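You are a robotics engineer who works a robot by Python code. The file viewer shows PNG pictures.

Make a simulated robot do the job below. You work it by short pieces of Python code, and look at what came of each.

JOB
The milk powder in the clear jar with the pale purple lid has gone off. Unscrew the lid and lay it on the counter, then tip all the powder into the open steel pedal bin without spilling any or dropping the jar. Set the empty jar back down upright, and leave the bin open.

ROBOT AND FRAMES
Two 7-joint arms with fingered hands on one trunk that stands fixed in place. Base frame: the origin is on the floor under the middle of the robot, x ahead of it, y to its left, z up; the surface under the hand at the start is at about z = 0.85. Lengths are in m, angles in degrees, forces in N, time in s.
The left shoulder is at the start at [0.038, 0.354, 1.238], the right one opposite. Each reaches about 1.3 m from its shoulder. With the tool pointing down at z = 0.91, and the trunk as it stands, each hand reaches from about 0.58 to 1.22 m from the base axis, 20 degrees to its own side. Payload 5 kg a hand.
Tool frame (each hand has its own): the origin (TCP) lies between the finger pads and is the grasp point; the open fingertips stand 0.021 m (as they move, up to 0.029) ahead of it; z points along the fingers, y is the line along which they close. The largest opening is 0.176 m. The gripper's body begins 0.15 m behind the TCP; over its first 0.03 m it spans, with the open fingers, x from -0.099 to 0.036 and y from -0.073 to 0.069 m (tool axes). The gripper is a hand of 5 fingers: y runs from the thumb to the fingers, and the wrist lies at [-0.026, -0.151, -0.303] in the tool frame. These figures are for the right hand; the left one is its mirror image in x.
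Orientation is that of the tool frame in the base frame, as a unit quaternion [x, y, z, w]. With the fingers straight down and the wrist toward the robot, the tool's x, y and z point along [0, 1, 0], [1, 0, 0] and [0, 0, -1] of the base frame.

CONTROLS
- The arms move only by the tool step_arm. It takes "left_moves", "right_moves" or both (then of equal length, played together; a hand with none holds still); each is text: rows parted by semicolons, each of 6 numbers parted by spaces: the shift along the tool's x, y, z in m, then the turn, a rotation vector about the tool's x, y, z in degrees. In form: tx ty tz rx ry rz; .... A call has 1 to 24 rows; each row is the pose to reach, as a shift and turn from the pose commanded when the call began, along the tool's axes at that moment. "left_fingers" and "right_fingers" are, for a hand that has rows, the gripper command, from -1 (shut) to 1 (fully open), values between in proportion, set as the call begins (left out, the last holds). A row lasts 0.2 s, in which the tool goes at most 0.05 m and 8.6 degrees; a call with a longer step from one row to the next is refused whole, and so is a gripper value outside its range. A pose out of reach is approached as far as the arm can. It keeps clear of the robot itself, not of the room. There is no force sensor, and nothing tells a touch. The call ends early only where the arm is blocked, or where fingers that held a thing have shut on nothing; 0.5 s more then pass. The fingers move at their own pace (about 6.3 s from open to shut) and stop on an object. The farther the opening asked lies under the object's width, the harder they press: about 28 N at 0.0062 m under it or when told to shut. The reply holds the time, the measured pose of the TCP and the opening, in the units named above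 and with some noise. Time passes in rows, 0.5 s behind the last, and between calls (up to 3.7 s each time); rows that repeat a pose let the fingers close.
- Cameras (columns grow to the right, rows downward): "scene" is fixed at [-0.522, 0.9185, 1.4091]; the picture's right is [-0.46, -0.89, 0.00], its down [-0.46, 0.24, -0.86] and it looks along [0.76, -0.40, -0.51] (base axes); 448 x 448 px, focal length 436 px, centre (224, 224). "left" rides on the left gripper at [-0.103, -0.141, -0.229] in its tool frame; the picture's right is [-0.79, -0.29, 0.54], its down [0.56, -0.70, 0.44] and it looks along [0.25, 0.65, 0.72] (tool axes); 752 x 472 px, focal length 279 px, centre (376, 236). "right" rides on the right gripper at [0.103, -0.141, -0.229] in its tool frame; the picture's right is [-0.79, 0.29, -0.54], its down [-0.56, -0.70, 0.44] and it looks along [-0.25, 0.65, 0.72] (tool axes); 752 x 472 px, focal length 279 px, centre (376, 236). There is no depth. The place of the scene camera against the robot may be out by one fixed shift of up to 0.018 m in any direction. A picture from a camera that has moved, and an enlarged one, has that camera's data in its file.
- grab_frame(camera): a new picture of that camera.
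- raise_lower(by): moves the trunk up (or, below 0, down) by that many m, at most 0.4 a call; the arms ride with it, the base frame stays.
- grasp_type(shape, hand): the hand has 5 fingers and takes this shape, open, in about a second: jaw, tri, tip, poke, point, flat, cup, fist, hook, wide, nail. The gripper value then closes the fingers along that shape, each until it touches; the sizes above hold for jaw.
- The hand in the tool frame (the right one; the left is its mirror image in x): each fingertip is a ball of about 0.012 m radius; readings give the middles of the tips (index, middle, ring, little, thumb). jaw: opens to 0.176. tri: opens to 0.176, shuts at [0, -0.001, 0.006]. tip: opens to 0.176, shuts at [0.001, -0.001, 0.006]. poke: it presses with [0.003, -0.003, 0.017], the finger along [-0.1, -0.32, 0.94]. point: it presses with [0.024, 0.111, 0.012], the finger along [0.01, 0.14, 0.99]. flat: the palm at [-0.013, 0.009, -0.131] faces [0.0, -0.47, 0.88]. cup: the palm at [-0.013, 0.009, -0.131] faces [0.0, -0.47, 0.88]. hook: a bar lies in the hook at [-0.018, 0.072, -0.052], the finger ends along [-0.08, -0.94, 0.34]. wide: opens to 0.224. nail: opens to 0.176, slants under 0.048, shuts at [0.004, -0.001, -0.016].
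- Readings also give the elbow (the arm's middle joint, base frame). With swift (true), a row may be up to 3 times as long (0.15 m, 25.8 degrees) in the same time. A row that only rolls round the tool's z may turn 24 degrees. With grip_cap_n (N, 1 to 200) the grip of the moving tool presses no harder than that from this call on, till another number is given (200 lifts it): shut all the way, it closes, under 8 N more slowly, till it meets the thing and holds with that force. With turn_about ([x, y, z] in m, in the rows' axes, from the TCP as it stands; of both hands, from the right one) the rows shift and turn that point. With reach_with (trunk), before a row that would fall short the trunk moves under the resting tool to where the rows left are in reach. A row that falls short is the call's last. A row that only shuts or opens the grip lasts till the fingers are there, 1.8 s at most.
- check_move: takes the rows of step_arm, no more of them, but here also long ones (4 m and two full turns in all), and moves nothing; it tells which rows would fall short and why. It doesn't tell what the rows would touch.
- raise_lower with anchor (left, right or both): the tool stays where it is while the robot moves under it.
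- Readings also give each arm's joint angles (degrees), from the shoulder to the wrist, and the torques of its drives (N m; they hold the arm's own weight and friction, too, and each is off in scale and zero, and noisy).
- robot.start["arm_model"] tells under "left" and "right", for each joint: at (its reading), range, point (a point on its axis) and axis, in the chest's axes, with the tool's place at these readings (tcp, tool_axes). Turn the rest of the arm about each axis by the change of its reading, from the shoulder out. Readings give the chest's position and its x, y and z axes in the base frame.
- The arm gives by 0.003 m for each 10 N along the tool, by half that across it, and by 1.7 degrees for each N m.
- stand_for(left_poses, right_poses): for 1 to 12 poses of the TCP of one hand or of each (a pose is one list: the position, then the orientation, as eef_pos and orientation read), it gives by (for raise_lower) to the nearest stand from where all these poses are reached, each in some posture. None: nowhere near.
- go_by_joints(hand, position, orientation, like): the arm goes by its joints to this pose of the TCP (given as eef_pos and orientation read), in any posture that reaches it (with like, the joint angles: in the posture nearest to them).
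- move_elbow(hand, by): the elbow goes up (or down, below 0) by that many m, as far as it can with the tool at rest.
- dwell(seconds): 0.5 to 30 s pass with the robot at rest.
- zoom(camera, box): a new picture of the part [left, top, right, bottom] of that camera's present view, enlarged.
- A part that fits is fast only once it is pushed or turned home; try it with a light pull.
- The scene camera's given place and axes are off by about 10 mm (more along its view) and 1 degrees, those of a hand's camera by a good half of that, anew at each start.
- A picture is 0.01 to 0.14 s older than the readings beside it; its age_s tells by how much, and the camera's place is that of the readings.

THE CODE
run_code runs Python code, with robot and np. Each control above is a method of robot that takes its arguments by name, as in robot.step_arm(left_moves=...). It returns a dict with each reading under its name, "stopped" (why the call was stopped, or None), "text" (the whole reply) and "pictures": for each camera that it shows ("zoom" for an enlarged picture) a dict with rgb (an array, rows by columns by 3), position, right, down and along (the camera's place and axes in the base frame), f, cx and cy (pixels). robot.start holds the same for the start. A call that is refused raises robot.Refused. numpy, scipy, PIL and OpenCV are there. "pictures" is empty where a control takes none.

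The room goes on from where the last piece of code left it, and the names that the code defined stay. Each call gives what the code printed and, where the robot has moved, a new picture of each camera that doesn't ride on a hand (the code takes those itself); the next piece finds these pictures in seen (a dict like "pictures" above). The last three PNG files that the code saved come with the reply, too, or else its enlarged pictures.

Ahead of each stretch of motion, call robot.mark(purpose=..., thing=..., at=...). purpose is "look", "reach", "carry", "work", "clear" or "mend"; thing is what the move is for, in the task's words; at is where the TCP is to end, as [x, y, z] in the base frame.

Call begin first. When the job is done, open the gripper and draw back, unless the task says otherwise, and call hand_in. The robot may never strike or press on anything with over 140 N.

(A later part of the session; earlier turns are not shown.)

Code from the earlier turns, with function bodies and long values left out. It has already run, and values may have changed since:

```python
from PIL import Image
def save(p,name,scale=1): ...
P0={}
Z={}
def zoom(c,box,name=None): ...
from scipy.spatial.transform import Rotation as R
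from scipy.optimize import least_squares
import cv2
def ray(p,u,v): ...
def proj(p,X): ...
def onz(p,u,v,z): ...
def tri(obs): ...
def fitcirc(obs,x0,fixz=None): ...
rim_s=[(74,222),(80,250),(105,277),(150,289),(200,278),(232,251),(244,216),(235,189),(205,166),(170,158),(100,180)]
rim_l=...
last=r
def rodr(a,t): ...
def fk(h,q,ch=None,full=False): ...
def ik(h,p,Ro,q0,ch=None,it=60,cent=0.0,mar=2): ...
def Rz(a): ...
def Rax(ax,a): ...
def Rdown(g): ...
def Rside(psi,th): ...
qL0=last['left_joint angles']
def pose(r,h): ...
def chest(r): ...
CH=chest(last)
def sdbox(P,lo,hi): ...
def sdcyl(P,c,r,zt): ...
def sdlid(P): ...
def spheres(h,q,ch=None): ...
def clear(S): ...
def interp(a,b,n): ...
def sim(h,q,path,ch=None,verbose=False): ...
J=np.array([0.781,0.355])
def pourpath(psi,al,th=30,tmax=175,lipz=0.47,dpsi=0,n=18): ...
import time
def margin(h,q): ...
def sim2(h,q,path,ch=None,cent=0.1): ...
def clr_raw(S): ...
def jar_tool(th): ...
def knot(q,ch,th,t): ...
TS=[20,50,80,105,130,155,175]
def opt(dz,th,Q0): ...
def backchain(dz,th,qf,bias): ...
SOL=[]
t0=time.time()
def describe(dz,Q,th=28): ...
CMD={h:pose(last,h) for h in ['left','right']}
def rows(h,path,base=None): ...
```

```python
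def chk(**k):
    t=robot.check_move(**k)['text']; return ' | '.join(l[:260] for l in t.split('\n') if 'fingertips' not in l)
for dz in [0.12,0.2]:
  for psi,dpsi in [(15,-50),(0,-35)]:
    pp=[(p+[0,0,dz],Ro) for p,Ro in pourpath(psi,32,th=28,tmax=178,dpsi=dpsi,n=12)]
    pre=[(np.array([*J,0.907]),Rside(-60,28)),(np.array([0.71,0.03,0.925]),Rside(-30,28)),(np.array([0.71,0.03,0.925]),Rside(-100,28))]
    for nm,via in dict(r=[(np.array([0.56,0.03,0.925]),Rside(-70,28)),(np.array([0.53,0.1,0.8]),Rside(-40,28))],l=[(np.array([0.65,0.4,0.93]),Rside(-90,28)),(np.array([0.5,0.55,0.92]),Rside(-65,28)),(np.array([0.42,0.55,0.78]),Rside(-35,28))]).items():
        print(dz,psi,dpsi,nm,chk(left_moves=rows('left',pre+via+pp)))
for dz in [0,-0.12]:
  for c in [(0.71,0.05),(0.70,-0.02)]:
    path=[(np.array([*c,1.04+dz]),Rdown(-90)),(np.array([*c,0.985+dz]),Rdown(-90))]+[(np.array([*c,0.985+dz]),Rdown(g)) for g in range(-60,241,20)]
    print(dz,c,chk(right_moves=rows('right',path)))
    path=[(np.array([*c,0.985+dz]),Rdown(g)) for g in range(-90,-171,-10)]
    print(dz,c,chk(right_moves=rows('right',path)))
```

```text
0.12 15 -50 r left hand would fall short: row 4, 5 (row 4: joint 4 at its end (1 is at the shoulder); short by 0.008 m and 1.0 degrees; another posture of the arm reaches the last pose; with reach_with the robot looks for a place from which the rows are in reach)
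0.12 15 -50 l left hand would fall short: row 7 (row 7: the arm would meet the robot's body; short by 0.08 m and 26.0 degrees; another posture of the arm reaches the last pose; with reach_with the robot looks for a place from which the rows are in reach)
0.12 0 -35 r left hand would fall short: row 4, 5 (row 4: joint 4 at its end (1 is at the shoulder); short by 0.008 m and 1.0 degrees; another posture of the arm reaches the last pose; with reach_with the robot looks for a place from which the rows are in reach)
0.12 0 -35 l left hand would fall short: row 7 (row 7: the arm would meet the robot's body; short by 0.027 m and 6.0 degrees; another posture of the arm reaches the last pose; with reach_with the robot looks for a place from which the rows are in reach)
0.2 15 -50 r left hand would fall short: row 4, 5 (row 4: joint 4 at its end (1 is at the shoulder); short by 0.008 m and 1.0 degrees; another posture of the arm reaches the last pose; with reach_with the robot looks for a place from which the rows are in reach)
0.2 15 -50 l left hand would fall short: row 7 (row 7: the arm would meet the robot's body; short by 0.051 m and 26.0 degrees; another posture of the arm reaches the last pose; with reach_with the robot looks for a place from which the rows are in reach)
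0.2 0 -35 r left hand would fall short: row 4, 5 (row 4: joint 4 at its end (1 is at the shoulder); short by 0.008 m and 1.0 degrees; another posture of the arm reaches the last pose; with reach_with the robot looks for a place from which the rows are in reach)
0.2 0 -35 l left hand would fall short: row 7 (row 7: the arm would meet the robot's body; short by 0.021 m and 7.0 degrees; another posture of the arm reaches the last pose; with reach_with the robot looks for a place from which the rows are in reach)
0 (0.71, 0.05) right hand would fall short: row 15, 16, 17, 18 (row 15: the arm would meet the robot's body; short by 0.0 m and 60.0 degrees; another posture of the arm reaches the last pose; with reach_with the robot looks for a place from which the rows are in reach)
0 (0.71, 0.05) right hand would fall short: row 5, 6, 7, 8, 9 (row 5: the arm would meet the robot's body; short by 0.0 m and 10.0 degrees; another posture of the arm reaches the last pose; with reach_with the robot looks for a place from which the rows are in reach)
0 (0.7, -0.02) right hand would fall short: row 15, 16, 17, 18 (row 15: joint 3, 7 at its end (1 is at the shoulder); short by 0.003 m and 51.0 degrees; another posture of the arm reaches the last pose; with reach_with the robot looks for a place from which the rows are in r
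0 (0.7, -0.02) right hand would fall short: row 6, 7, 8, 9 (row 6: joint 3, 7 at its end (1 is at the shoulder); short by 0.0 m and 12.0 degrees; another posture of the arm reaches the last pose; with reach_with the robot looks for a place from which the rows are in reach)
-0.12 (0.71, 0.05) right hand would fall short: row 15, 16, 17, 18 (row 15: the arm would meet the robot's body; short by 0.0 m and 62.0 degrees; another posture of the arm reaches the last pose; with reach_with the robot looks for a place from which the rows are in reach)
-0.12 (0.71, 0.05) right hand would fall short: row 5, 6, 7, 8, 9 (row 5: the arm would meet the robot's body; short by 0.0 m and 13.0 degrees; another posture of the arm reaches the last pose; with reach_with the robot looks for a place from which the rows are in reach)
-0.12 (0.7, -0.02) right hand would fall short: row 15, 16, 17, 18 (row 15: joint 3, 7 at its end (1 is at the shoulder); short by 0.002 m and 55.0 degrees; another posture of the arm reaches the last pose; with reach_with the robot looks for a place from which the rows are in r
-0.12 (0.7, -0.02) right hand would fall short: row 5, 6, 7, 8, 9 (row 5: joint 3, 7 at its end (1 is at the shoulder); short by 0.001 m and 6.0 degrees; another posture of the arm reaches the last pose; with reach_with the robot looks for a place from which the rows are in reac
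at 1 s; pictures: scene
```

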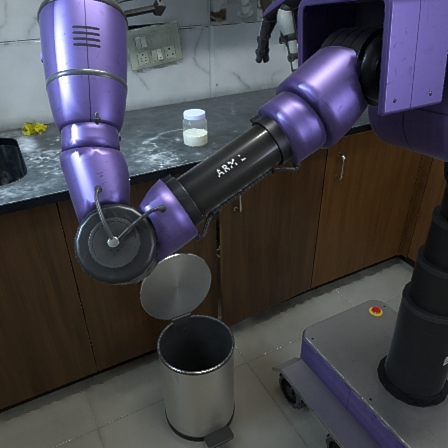

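```python
from scipy.interpolate import CubicSpline
from scipy.spatial.transform import RotationSpline
def dist(a,b,v=0.04,w=7.0): return max(np.linalg.norm(a[0]-b[0])/v,np.degrees(R.from_matrix(b[1]@a[1].T).magnitude())/w)
def timed(fun,v=0.04,w=7.0,ramp=0.3,nmin=3,ease=(True,True)):
    u=np.linspace(0,1,201);P=[fun(x) for x in u]
    s=np.r_[0,np.cumsum([dist(P[i],P[i+1],v,w)+1e-9 for i in range(200)])]
    tt=np.linspace(0,1,401);vel=np.ones(401)
    if ease[0]: vel=np.minimum(vel,0.15+tt/ramp)
    if ease[1]: vel=np.minimum(vel,0.15+(1-tt)/ramp)
    c=np.r_[0,np.cumsum((vel[1:]+vel[:-1])/2)]/400
    n=max(nmin,int(np.ceil(s[-1]/c[-1])))
    return [fun(x) for x in np.interp(np.interp(np.linspace(0,1,n+1)[1:],tt,c/c[-1]),s/s[-1],u)]
def splinefun(wps):
    k=np.r_[0,np.cumsum([dist(wps[i],wps[i+1])+1e-6 for i in range(len(wps)-1)])];k/=k[-1]
    cs=CubicSpline(k,[w[0] for w in wps],bc_type='natural');rs=RotationSpline(k,R.from_matrix([w[1] for w in wps]))
    return lambda u:(cs(u),rs(u).as_matrix())
def flow(h,wps,**k): return timed(splinefun([CMD[h]]+list(wps)),**k)
def report(r,hs=('left','right')):
    print('t',r['time'],'stopped',r['stopped'],'chest',r['chest position'])
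    for h in hs:
        p,Ro=pose(r,h)
        print(h,p,'err',p-CMD[h][0],R.from_matrix(Ro@CMD[h][1].T).as_rotvec(degrees=True).round(2),'w',r[h+'_width'],'q',r[h+'_joint angles'],'el',r[h+'_elbow'])
        print('   tips',[r[h+'_fingertips'][i] for i in (0,1,4)],'tq',r[h+'_joint torques'])
def go(left=None,right=None,**k):
    global last
    n=max(len(left or []),len(right or []));assert n<=24,n
    a={}
    for h,pa in (('left',left),('right',right)):
        if pa: a[h+'_moves']=rows(h,list(pa)+[pa[-1]]*(n-len(pa)))
    r=robot.step_arm(**a,**k);last=r
    for h,pa in (('left',left),('right',right)):
        if pa: CMD[h]=pa[-1]
    if r['stopped']: print(r['text'])
    report(r,[h for h,pa in (('left',left),('right',right)) if pa]);return r
def gv(w): return float(np.clip(2*w/0.176-1,-1,1))
def grab(c,name=None,s=2):
    p=robot.grab_frame(camera=c)['pictures'][c]
    if name: Z[name]=p;save(p,name+'.png',s)
    return p
def zoomat(c,X,half,name):
    p=grab(c);u,v=proj(p,X)[0];H,W=p['rgb'].shape[:2];hx=half*W/H
    u=np.clip(u,hx,W-hx);v=np.clip(v,half,H-half)
    r=robot.zoom(camera=c,box=[int(u-hx),int(v-half),int(u+hx),int(v+half)]);p=r['pictures']['zoom'];Z[name]=p;save(p,name+'.png',2);return p
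TH=28;PSI=-60
RG=Rside(PSI,TH)
G=np.array([0.781,0.355,0.901])-RG[:,2]*0.014
pre=(G-RG[:,2]*0.10,RG)
path=flow('left',[pre]);print(len(path),pre[0],chk(left_moves=rows('left',path)),sim('left',qL0,path)[3])
robot.mark(purpose='reach',thing='clear jar',at=list(G))
robot.grasp_type(shape='tri',hand='left')
r=go(left=path,left_fingers=gv(0.135))
Rpre=r
grab('left','l2');zoomat('left',[0.781,0.355,0.91],65,'jl2');grab('right','r2')
```

```text
13 [0.7307 0.4422 0.9545] every row is in reach {'counter': 0.057, 'bin': 0.45, 'lid': 0.309, 'kettle': 0.558, 'base': 0.547}
t 5.5 stopped None chest [0.0358, -0.0002, 1.2389]
left [0.7283 0.4417 0.9579] err [-0.0024 -0.0005  0.0034] [0.18 0.01 0.34] w 0.1341 q [4.8, 27.0, 20.9, 126.2, 52.9, -65.1, 56.9] el [0.0776, 0.5918, 0.7995]
   tips [[-0.0146, 0.0793, 0.0069], [0.0151, 0.0794, 0.0071], [-0.0005, -0.082, 0.0053]] tq [44.72, 18.23, 16.97, 31.2, 1.32, 7.74, -0.45]
at 6 s; pictures: scene, l2.png, jl2.png, r2.png
```

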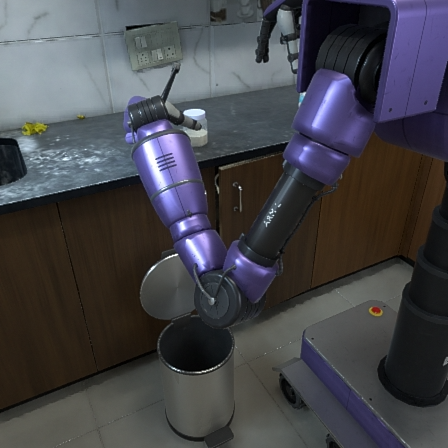

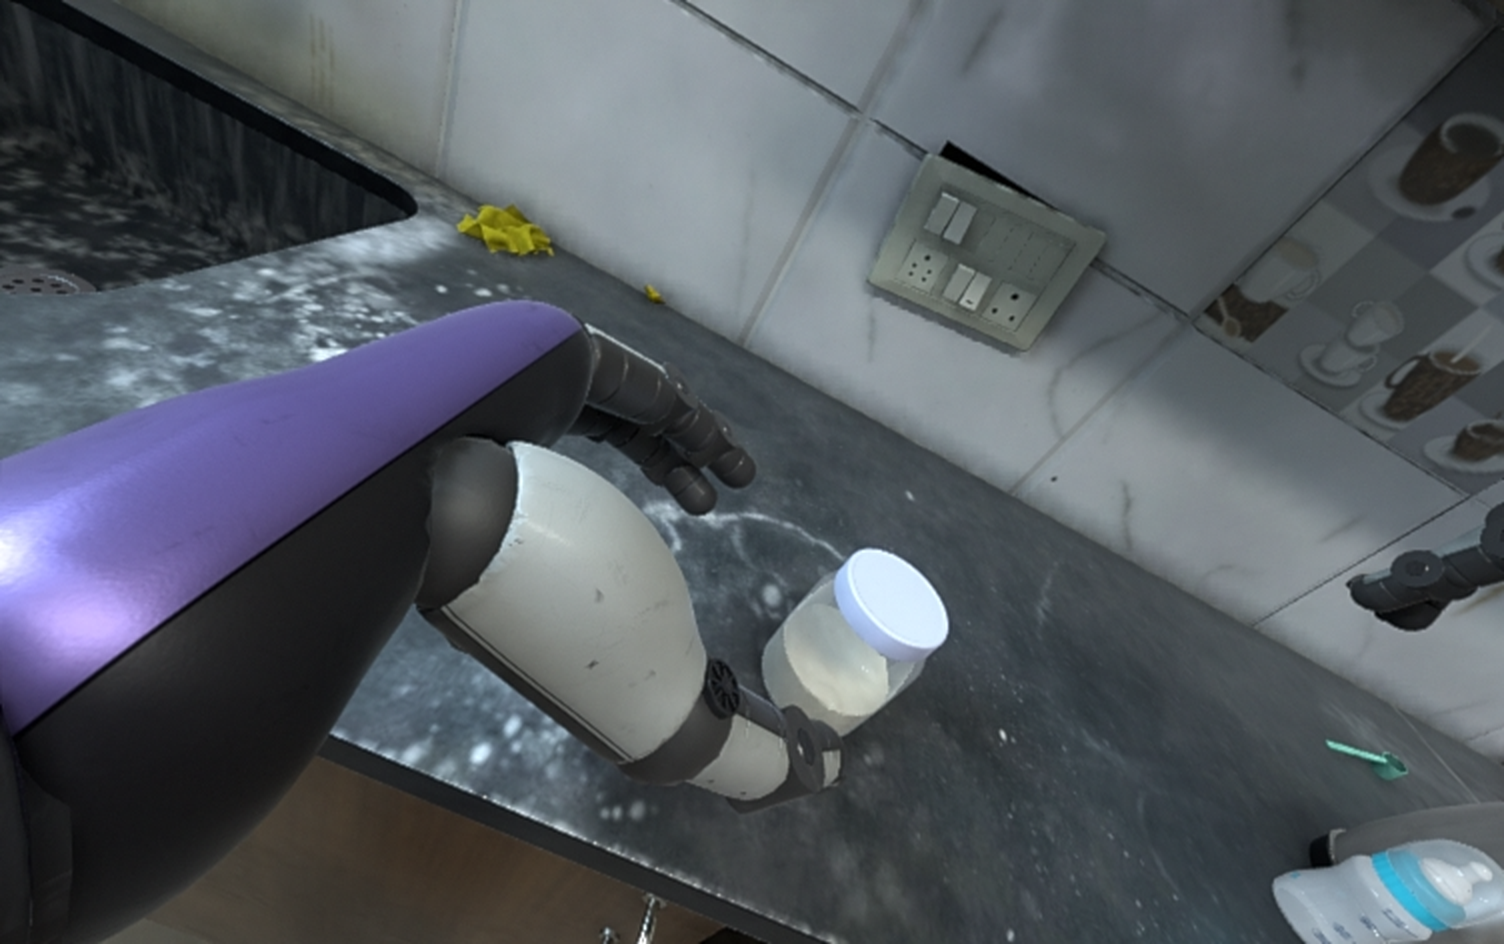

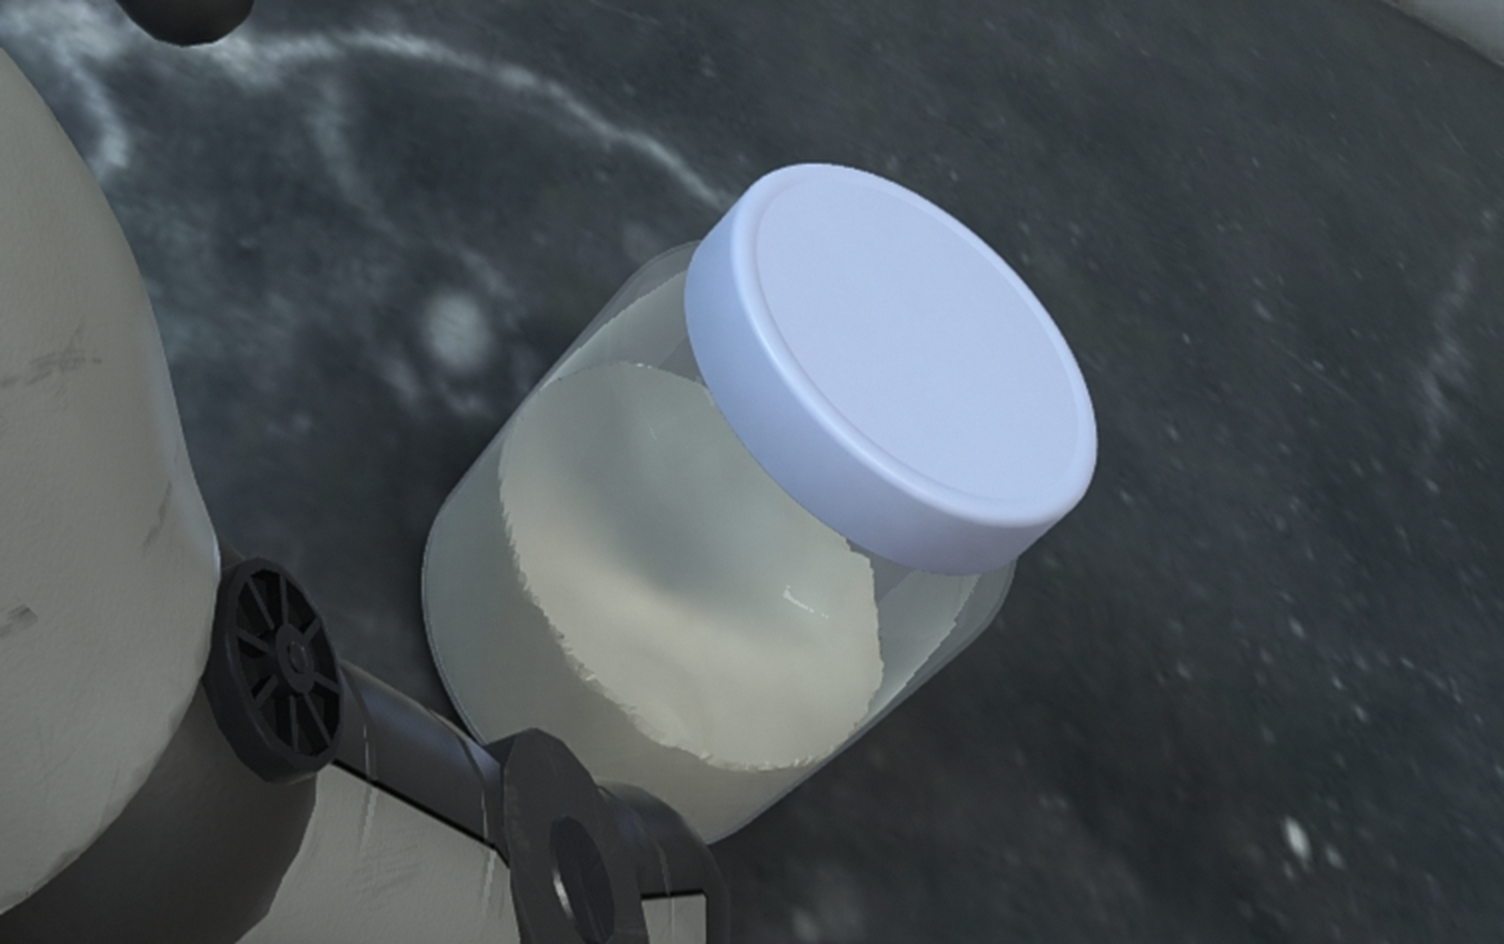

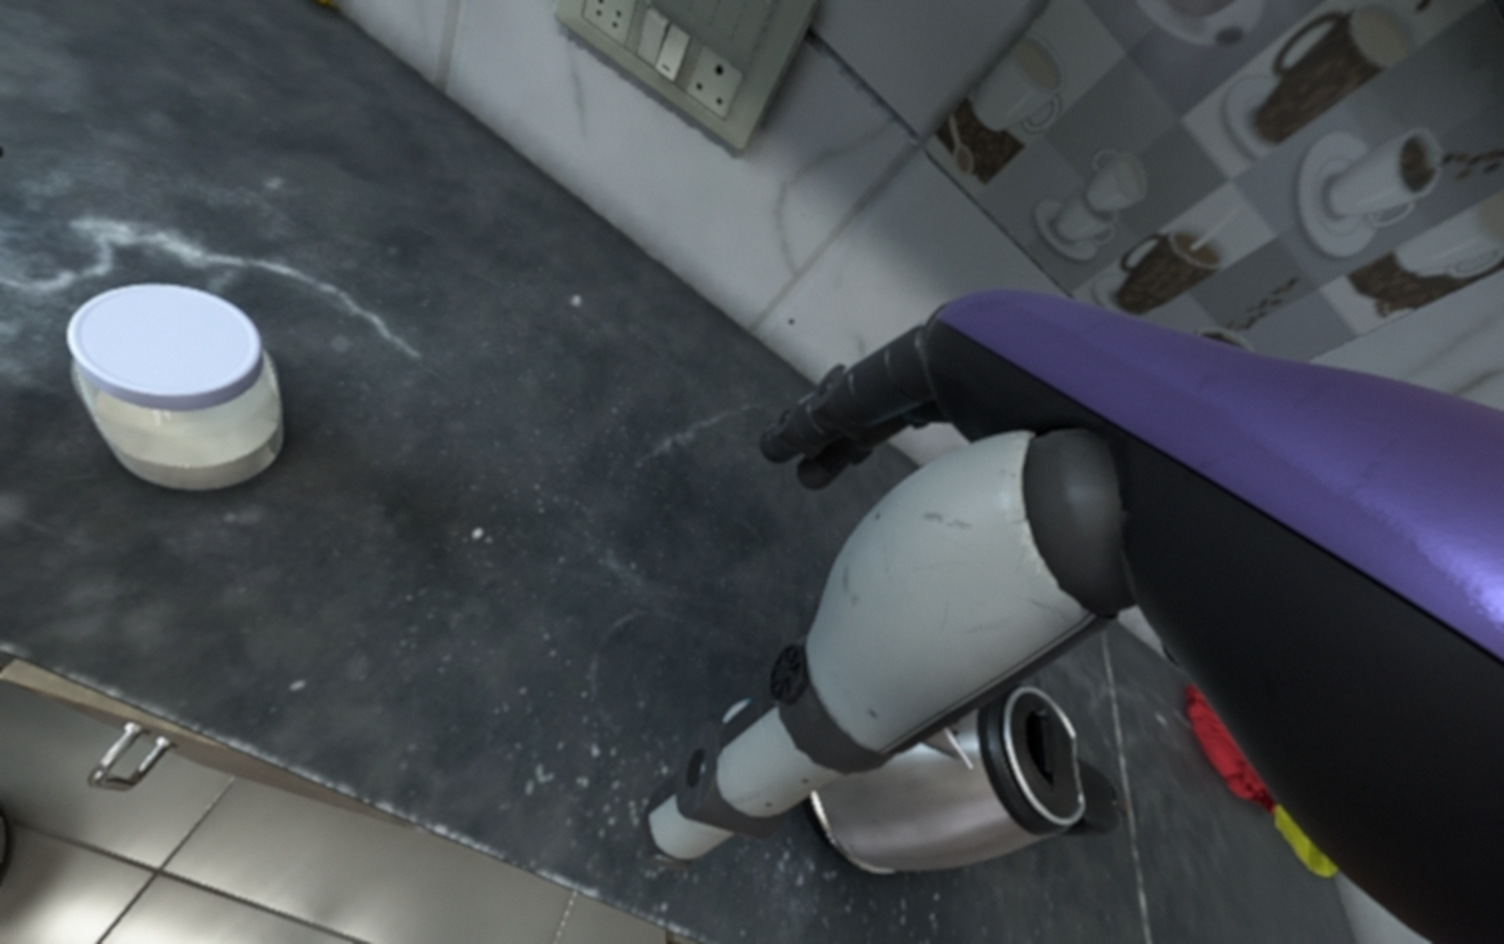

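```python
p=zoom('left',[600,372,752,472]);Z['bb']=p;save(p,'bb.png',2)
p=zoom('right',[310,320,470,440]);Z['bbr']=p;save(p,'bbr.png',2)
p=zoom('scene',[265,60,340,135]);Z['bbs']=p;save(p,'bbs.png',2)
r=robot.grab_frame(camera='left');print(r['text'])
```

```text
None (472, 752, 3) {'position': array([0.5305, 0.503 , 1.1565]), 'right': array([ 0.1797, -0.8784,  0.4429]), 'down': array([-0.5417, -0.4642, -0.7008]), 'along': array([ 0.8212, -0.114 , -0.5592]), 'f': 1315.9, 'cx': -1022.7, 'cy': -641.9, 'age_s': 0.026}
None (472, 752, 3) {'position': array([0.6219, 0.1422, 1.3128]), 'right': array([ 0.2872, -0.7917,  0.5391]), 'down': array([-0.7039, -0.5561, -0.4418]), 'along': array([ 0.6496, -0.2526, -0.7171]), 'f': 1096.6, 'cx': 320.9, 'cy': -330.4, 'age_s': 0.03}
None (448, 448, 3) {'position': array([-0.522 ,  0.9185,  1.4091]), 'right': array([-0.4643, -0.8857,  0.    ]), 'down': array([-0.4561,  0.2391, -0.8572]), 'along': array([ 0.7592, -0.398 , -0.5149]), 'f': 2601.9, 'cx': -244.9, 'cy': 979.6, 'age_s': 0.1}
taken
at 6 s; pictures: bb.png, bbr.png, bbs.png
```

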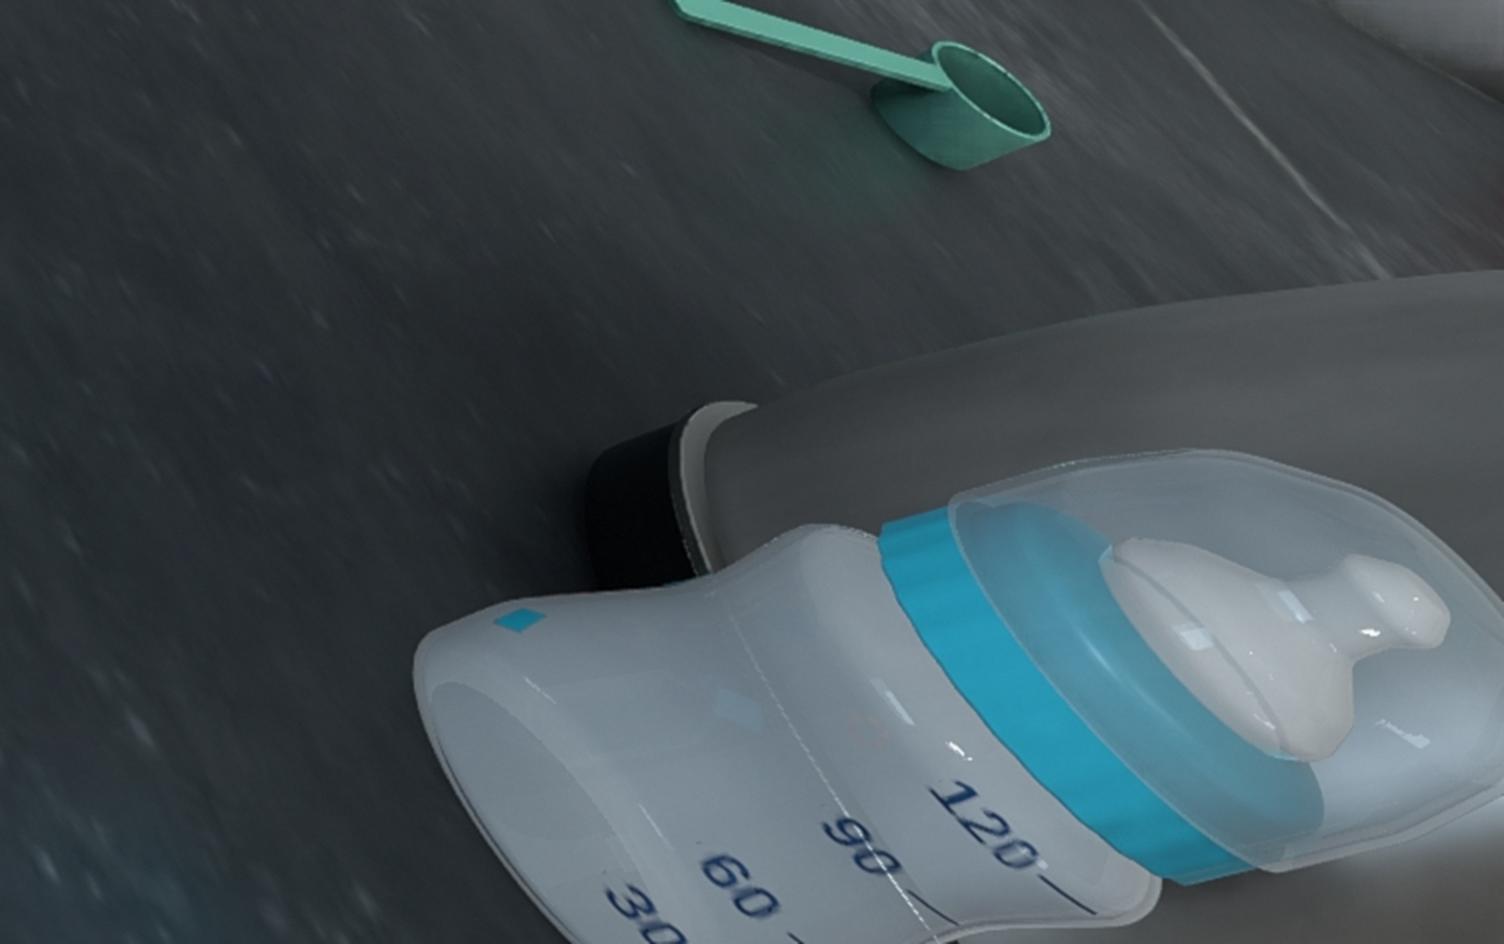

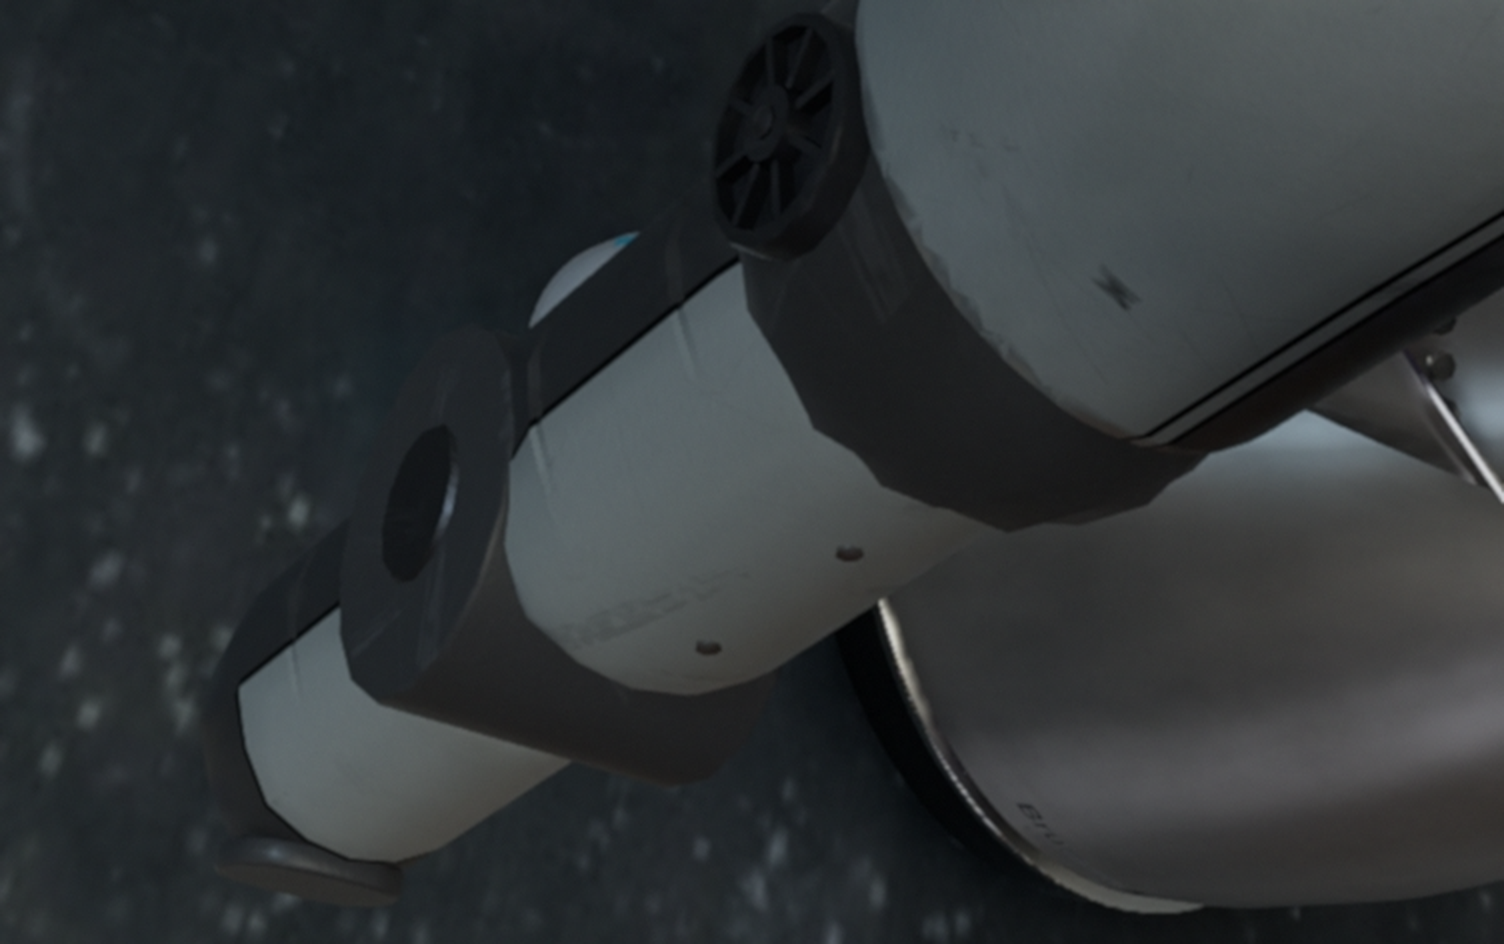

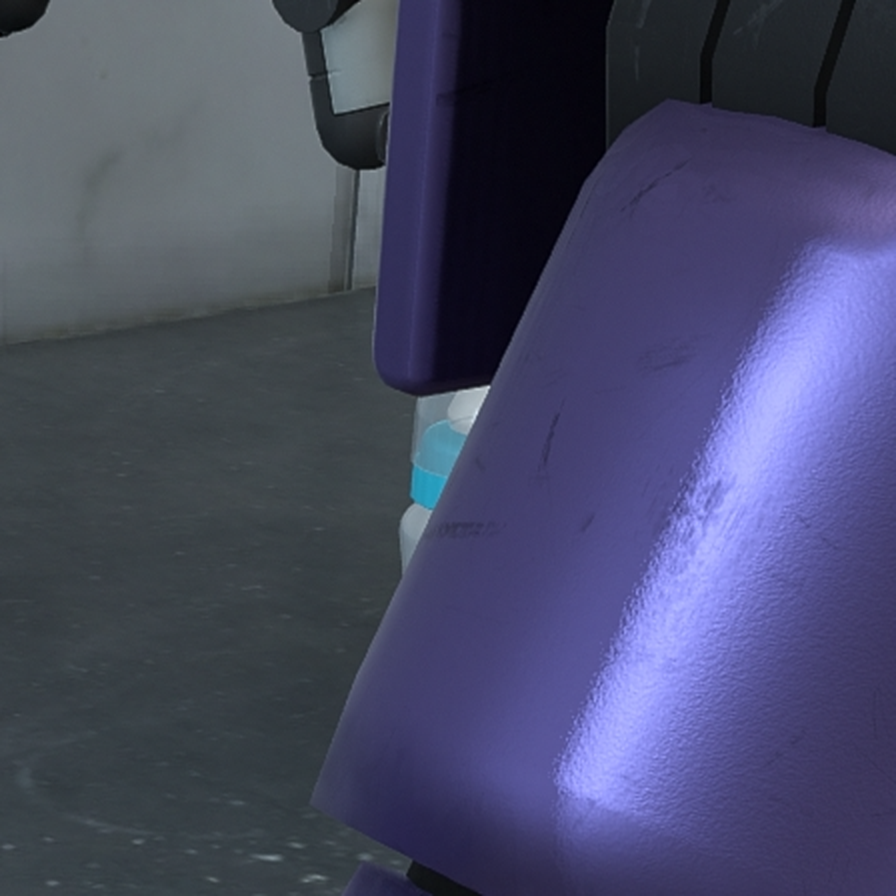

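```python
from scipy.spatial import ConvexHull
from scipy import ndimage as ndi
def lidcontour(p,n=60):
    im=cv2.GaussianBlur(p['rgb'].astype(np.float32),(0,0),0.8)
    m=((im[...,2]-im[...,1])>14)&(im[...,2]>105)
    m=ndi.binary_opening(ndi.binary_fill_holes(m),iterations=3)
    lab,k=ndi.label(m);m=lab==(1+np.argmax(ndi.sum(m,lab,range(1,k+1))))
    c=max(cv2.findContours(m.astype(np.uint8),cv2.RETR_EXTERNAL,cv2.CHAIN_APPROX_NONE)[0],key=len)[:,0,:]+0.5
    return c[np.linspace(0,len(c)-1,n).astype(int)]
def corr(p,x):
    B=np.array([p['right'],p['down'],p['along']]).T;B2=B@R.from_rotvec(x[:3]).as_matrix()
    q=dict(p);q['position']=p['position']+B@x[3:];q['right'],q['down'],q['along']=B2.T;return q
ang=np.linspace(0,2*np.pi,72,endpoint=False)
def circ(c,r,a=(0,0,1)):
    a=np.array(a,float);a/=np.linalg.norm(a);u=np.cross(a,[0.3,1,0.1]);u/=np.linalg.norm(u);v=np.cross(a,u)
    return np.array(c)+r*(np.outer(np.cos(ang),u)+np.outer(np.sin(ang),v))
def lidpts(c,r,h,a=np.array([0,0,1.])):
    c=np.array(c);return np.vstack([circ(c,r-0.002,a),circ(c-a*0.0006,r-0.0006,a),circ(c-a*0.002,r,a),circ(c-a*h,r,a)])
def bodypts(c,r,H,hs,a=np.array([0,0,1.])):
    c=np.array(c);return np.vstack([circ(c-a*H,r-0.004,a),circ(c-a*(H-0.0015),r-0.0012,a),circ(c-a*(H-0.005),r,a),circ(c-a*hs,r,a)])
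def sil(p,X,pts):
    eq=ConvexHull(proj(p,X)).equations;return (np.array(pts)@eq[:,:2].T+eq[:,2]).max(1)/p['f']
LC={k:lidcontour(Z[k]) for k in ['js','jl','jr','jl2']}
BC={'jl':[(284,402),(305,425),(350,433),(410,422),(465,392),(500,355),(509,325),(505,230),(501,170),(250,270),(268,345)],
'jr':[(215,368),(260,394),(330,405),(400,395),(450,368),(476,325),(474,250),(140,250),(180,318)],
'js':[(163,305),(180,322),(225,331),(270,323),(294,304),(155,210),(159,260),(293,210),(295,260)],
'jl2':np.array([(422,585),(432,528),(480,457),(560,360),(620,290),(432,660),(462,722),(730,835),(830,760),(930,680),(985,630)])/2}
camof={'js':'scene','jl':'left','jr':'right','jl2':'left'}
L0,L2,R0_,S0=P0['left'],Z['l2'],Z['r2'],P0['scene']
tracks={'dot1':[('left',L0,991,61),('right',R0_,576,300),('left',L2,910,495)],
'dot2':[('left',L0,1228,72),('right',R0_,478,533),('left',L2,1003,736)],
'wdot':[('right',R0_,791,321),('left',L2,1053.5,479),('scene',S0,434,170.5)],
'sock':[('right',R0_,719.5,71),('left',L2,1014.5,297),('scene',S0,338,98)],
'blob':[('left',L0,1004,216),('left',L2,771,595)],
'yel':[('left',L0,723,218),('left',L2,653,294)],
'tile':[('left',Z['bl'],1022,244),('scene',Z['bs'],546,524),('right',R0_,160,871)],
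'tile2':[('left',L0,428,204)],
'wt':[('right',R0_,922,142),('left',L2,1190,319)],
'blid':[('scene',Z['bs'],232,188),('left',Z['bl'],582,232)],
'fender':[('scene',Z['bs'],660,552),('left',Z['bl'],1328,430)],
'diamond':[('left',Z['bb'],520,620),('right',Z['bbr'],628,240)]}
tracks.pop('tile2')
def tipw(r,h,i): p,Ro=pose(r,h);return p+Ro@np.array(r[h+'_fingertips'][i])
known=[('left',L2,tipw(Rpre,'left',0),738,470),('left',L2,tipw(Rpre,'left',1),699,497),('left',L0,tipw(robot.start,'left',0),723,452),('left',L0,tipw(robot.start,'left',1),687,478),
('right',R0_,tipw(Rpre,'right',0),777,446),('right',R0_,tipw(Rpre,'right',1),814,472),('left',L2,tipw(Rpre,'right',0),1375,593)]
names=list(tracks);X0=np.concatenate([tri([(p,u/2,v/2) for c,p,u,v in tracks[k]])[0] for k in names])
def ba(x):
    C={'left':x[0:6],'right':x[6:12],'scene':x[12:18]};c=x[18:21];rl,hl,rb,H=x[21:25];b=x[25:29];X=x[29:].reshape(-1,3);o=[]
    for k,s in (('left',0.6),('right',0.6),('scene',1.3)): o+=list(C[k][:3]/(0.012*s))+list(C[k][3:]/(0.008*s))
    for k in LC:
        p=corr(Z[k],C[camof[k]]);o+=list(sil(p,lidpts(c,rl,hl),LC[k])/0.005)+list(sil(p,bodypts(c,rb,H,0.03),BC[k])/0.003)
    for k,Xi in zip(names,X):
        for cn,p,u,v in tracks[k]: o+=list((proj(corr(p,C[cn]),Xi)[0]-[u/2,v/2])/p['f']/0.003)
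        if k in('dot1','dot2','blob'): o.append((Xi[2]-(c[2]-H))/0.0005)
        if k=='tile': o.append(Xi[2]/0.002)
    for i,(cn,p,Xi,u,v) in enumerate(known): o+=list((proj(corr(p,C[cn]),Xi)[0]-[u/2,v/2])/p['f']/(0.005 if i<6 else 0.012))
    for cn,p,pts in (('scene',Z['bs'],rim_s),('left',Z['bl'],rim_l)): o+=list(sil(corr(p,C[cn]),circ(b[:3],b[3]),pts)/0.005)
    return np.array(o)
s=least_squares(ba,np.r_[np.zeros(18),0.781,0.355,0.96,0.0355,0.016,0.0415,0.11,0.403,0.552,0.377,0.118,X0],x_scale=0.01,loss='soft_l1')
x=s.x;sd=np.sqrt(np.diag(np.linalg.inv(s.jac.T@s.jac)))
CAL={'left':x[0:6],'right':x[6:12],'scene':x[12:18]}
print(s.cost,np.abs(s.fun).max(),CAL);print('lid',x[18:25],sd[18:25]);print('bin',x[25:29],sd[25:29]);print(dict(zip(names,x[29:].reshape(-1,3))))
pb=corr(Z['bb'],CAL['left']);print('bottle',fitcirc([(pb,np.array([(413,680),(430,750),(480,845),(555,935)])/2)],[0.76,-0.07,0.85,0.03],0.853),'scoop',onz(pb,465,62,0.85),onz(pb,338,3,0.85))
ims=[]
for k in LC:
    p=corr(Z[k],CAL[camof[k]]);im=Z[k]['rgb'].astype(np.uint8).copy()
    for u,v in proj(p,np.vstack([lidpts(x[18:21],x[21],x[22]),bodypts(x[18:21],x[23],x[24],0.03)])): cv2.circle(im,(int(u),int(v)),1,(255,0,0),-1)
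    for u,v in LC[k]: cv2.circle(im,(int(u),int(v)),2,(0,255,0),-1)
    o=np.zeros((472,752,3),np.uint8);o[:im.shape[0],:im.shape[1]]=im;ims.append(o)
Image.fromarray(np.vstack([np.hstack(ims[:2]),np.hstack(ims[2:])])).save('fit.png')
```

```text
30.146379003189182 3.905200618318707 {'left': array([ 0.0033,  0.0043,  0.0054,  0.0012,  0.0008, -0.0015]), 'right': array([ 0.0047,  0.0004,  0.0002, -0.0011,  0.0019,  0.0097]), 'scene': array([-0.0174, -0.0042,  0.0109, -0.0016,  0.0025,  0.0018])}
lid [0.7825 0.3499 0.9573 0.0356 0.0158 0.0412 0.1078] [0.0025 0.0009 0.0021 0.0003 0.0007 0.0003 0.001 ]
bin [0.4018 0.5498 0.3386 0.1222] [0.003  0.0025 0.0074 0.0013]
{'dot1': array([1.0997, 0.244 , 0.8495]), 'dot2': array([0.8188, 0.1749, 0.8494]), 'wdot': array([1.2533, 0.0268, 0.8996]), 'sock': array([1.2424, 0.2457, 1.0742]), 'blob': array([0.844 , 0.3917, 0.8495]), 'yel': array([1.2365, 0.6386, 0.8582]), 'tile': array([0.5027, 0.2948, 0.0003]), 'wt': array([1.2611, 0.0508, 1.1472]), 'blid': array([0.5312, 0.5502, 0.4752]), 'fender': array([0.3517, 0.2773, 0.1126]), 'diamond': array([ 0.8012, -0.0887,  0.8708])}
bottle (array([-13.9244, 212.7847,   0.853 , 213.3715]), np.float64(0.003701132850437716)) scoop [ 1.0478 -0.462   0.85  ] [ 1.0402 -0.3651  0.85  ]
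at 6 s; pictures: fit.png
```

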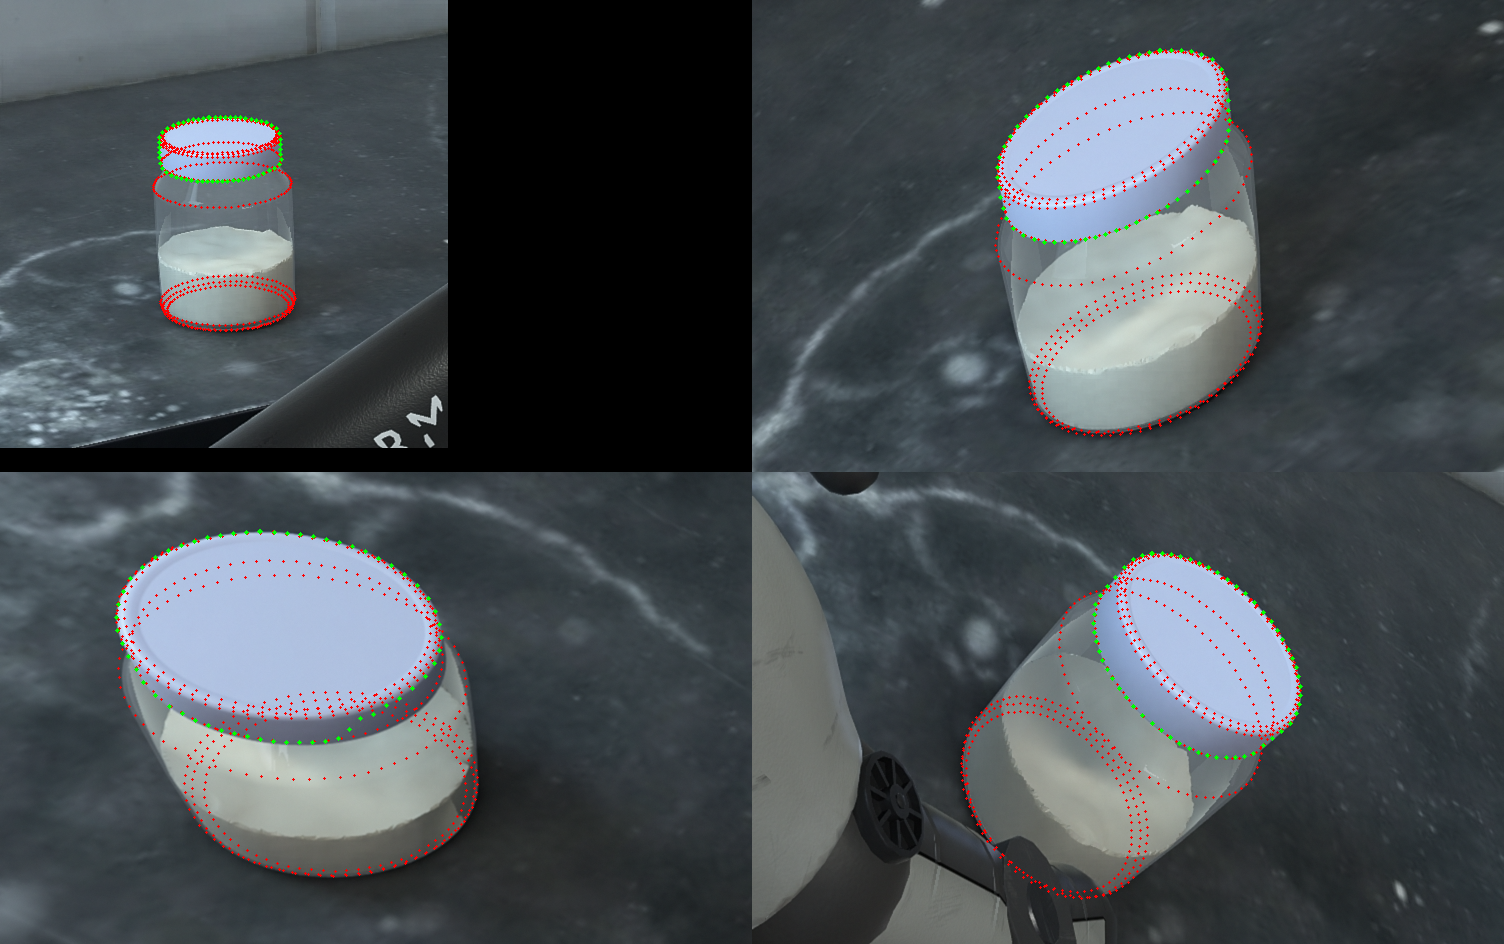

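```python
JAR=x[18:21].copy();RL,HL,RB,HJ=x[21:25];BIN=x[25:28].copy()
p=zoom('left',[275,150,395,265]);Z['fl']=p;save(p,'fl.png',2)
p=zoom('left',[310,310,440,415]);Z['tl']=p;save(p,'tl.png',2)
p=zoom('right',[365,150,485,255]);Z['fr']=p;save(p,'fr.png',2)
```

```text
None (472, 752, 3) {'position': array([0.5305, 0.503 , 1.1565]), 'right': array([ 0.1797, -0.8784,  0.4429]), 'down': array([-0.5417, -0.4642, -0.7008]), 'along': array([ 0.8212, -0.114 , -0.5592]), 'f': 1144.3, 'cx': 544.3, 'cy': 353.0, 'age_s': 0.026}
None (472, 752, 3) {'position': array([0.5305, 0.503 , 1.1565]), 'right': array([ 0.1797, -0.8784,  0.4429]), 'down': array([-0.5417, -0.4642, -0.7008]), 'along': array([ 0.8212, -0.114 , -0.5592]), 'f': 1253.3, 'cx': 380.5, 'cy': -332.6, 'age_s': 0.026}
None (472, 752, 3) {'position': array([0.6219, 0.1422, 1.3128]), 'right': array([ 0.2872, -0.7917,  0.5391]), 'down': array([-0.7039, -0.5561, -0.4418]), 'along': array([ 0.6496, -0.2526, -0.7171]), 'f': 1253.3, 'cx': 155.7, 'cy': 386.6, 'age_s': 0.03}
at 6 s; pictures: fl.png, tl.png, fr.png
```

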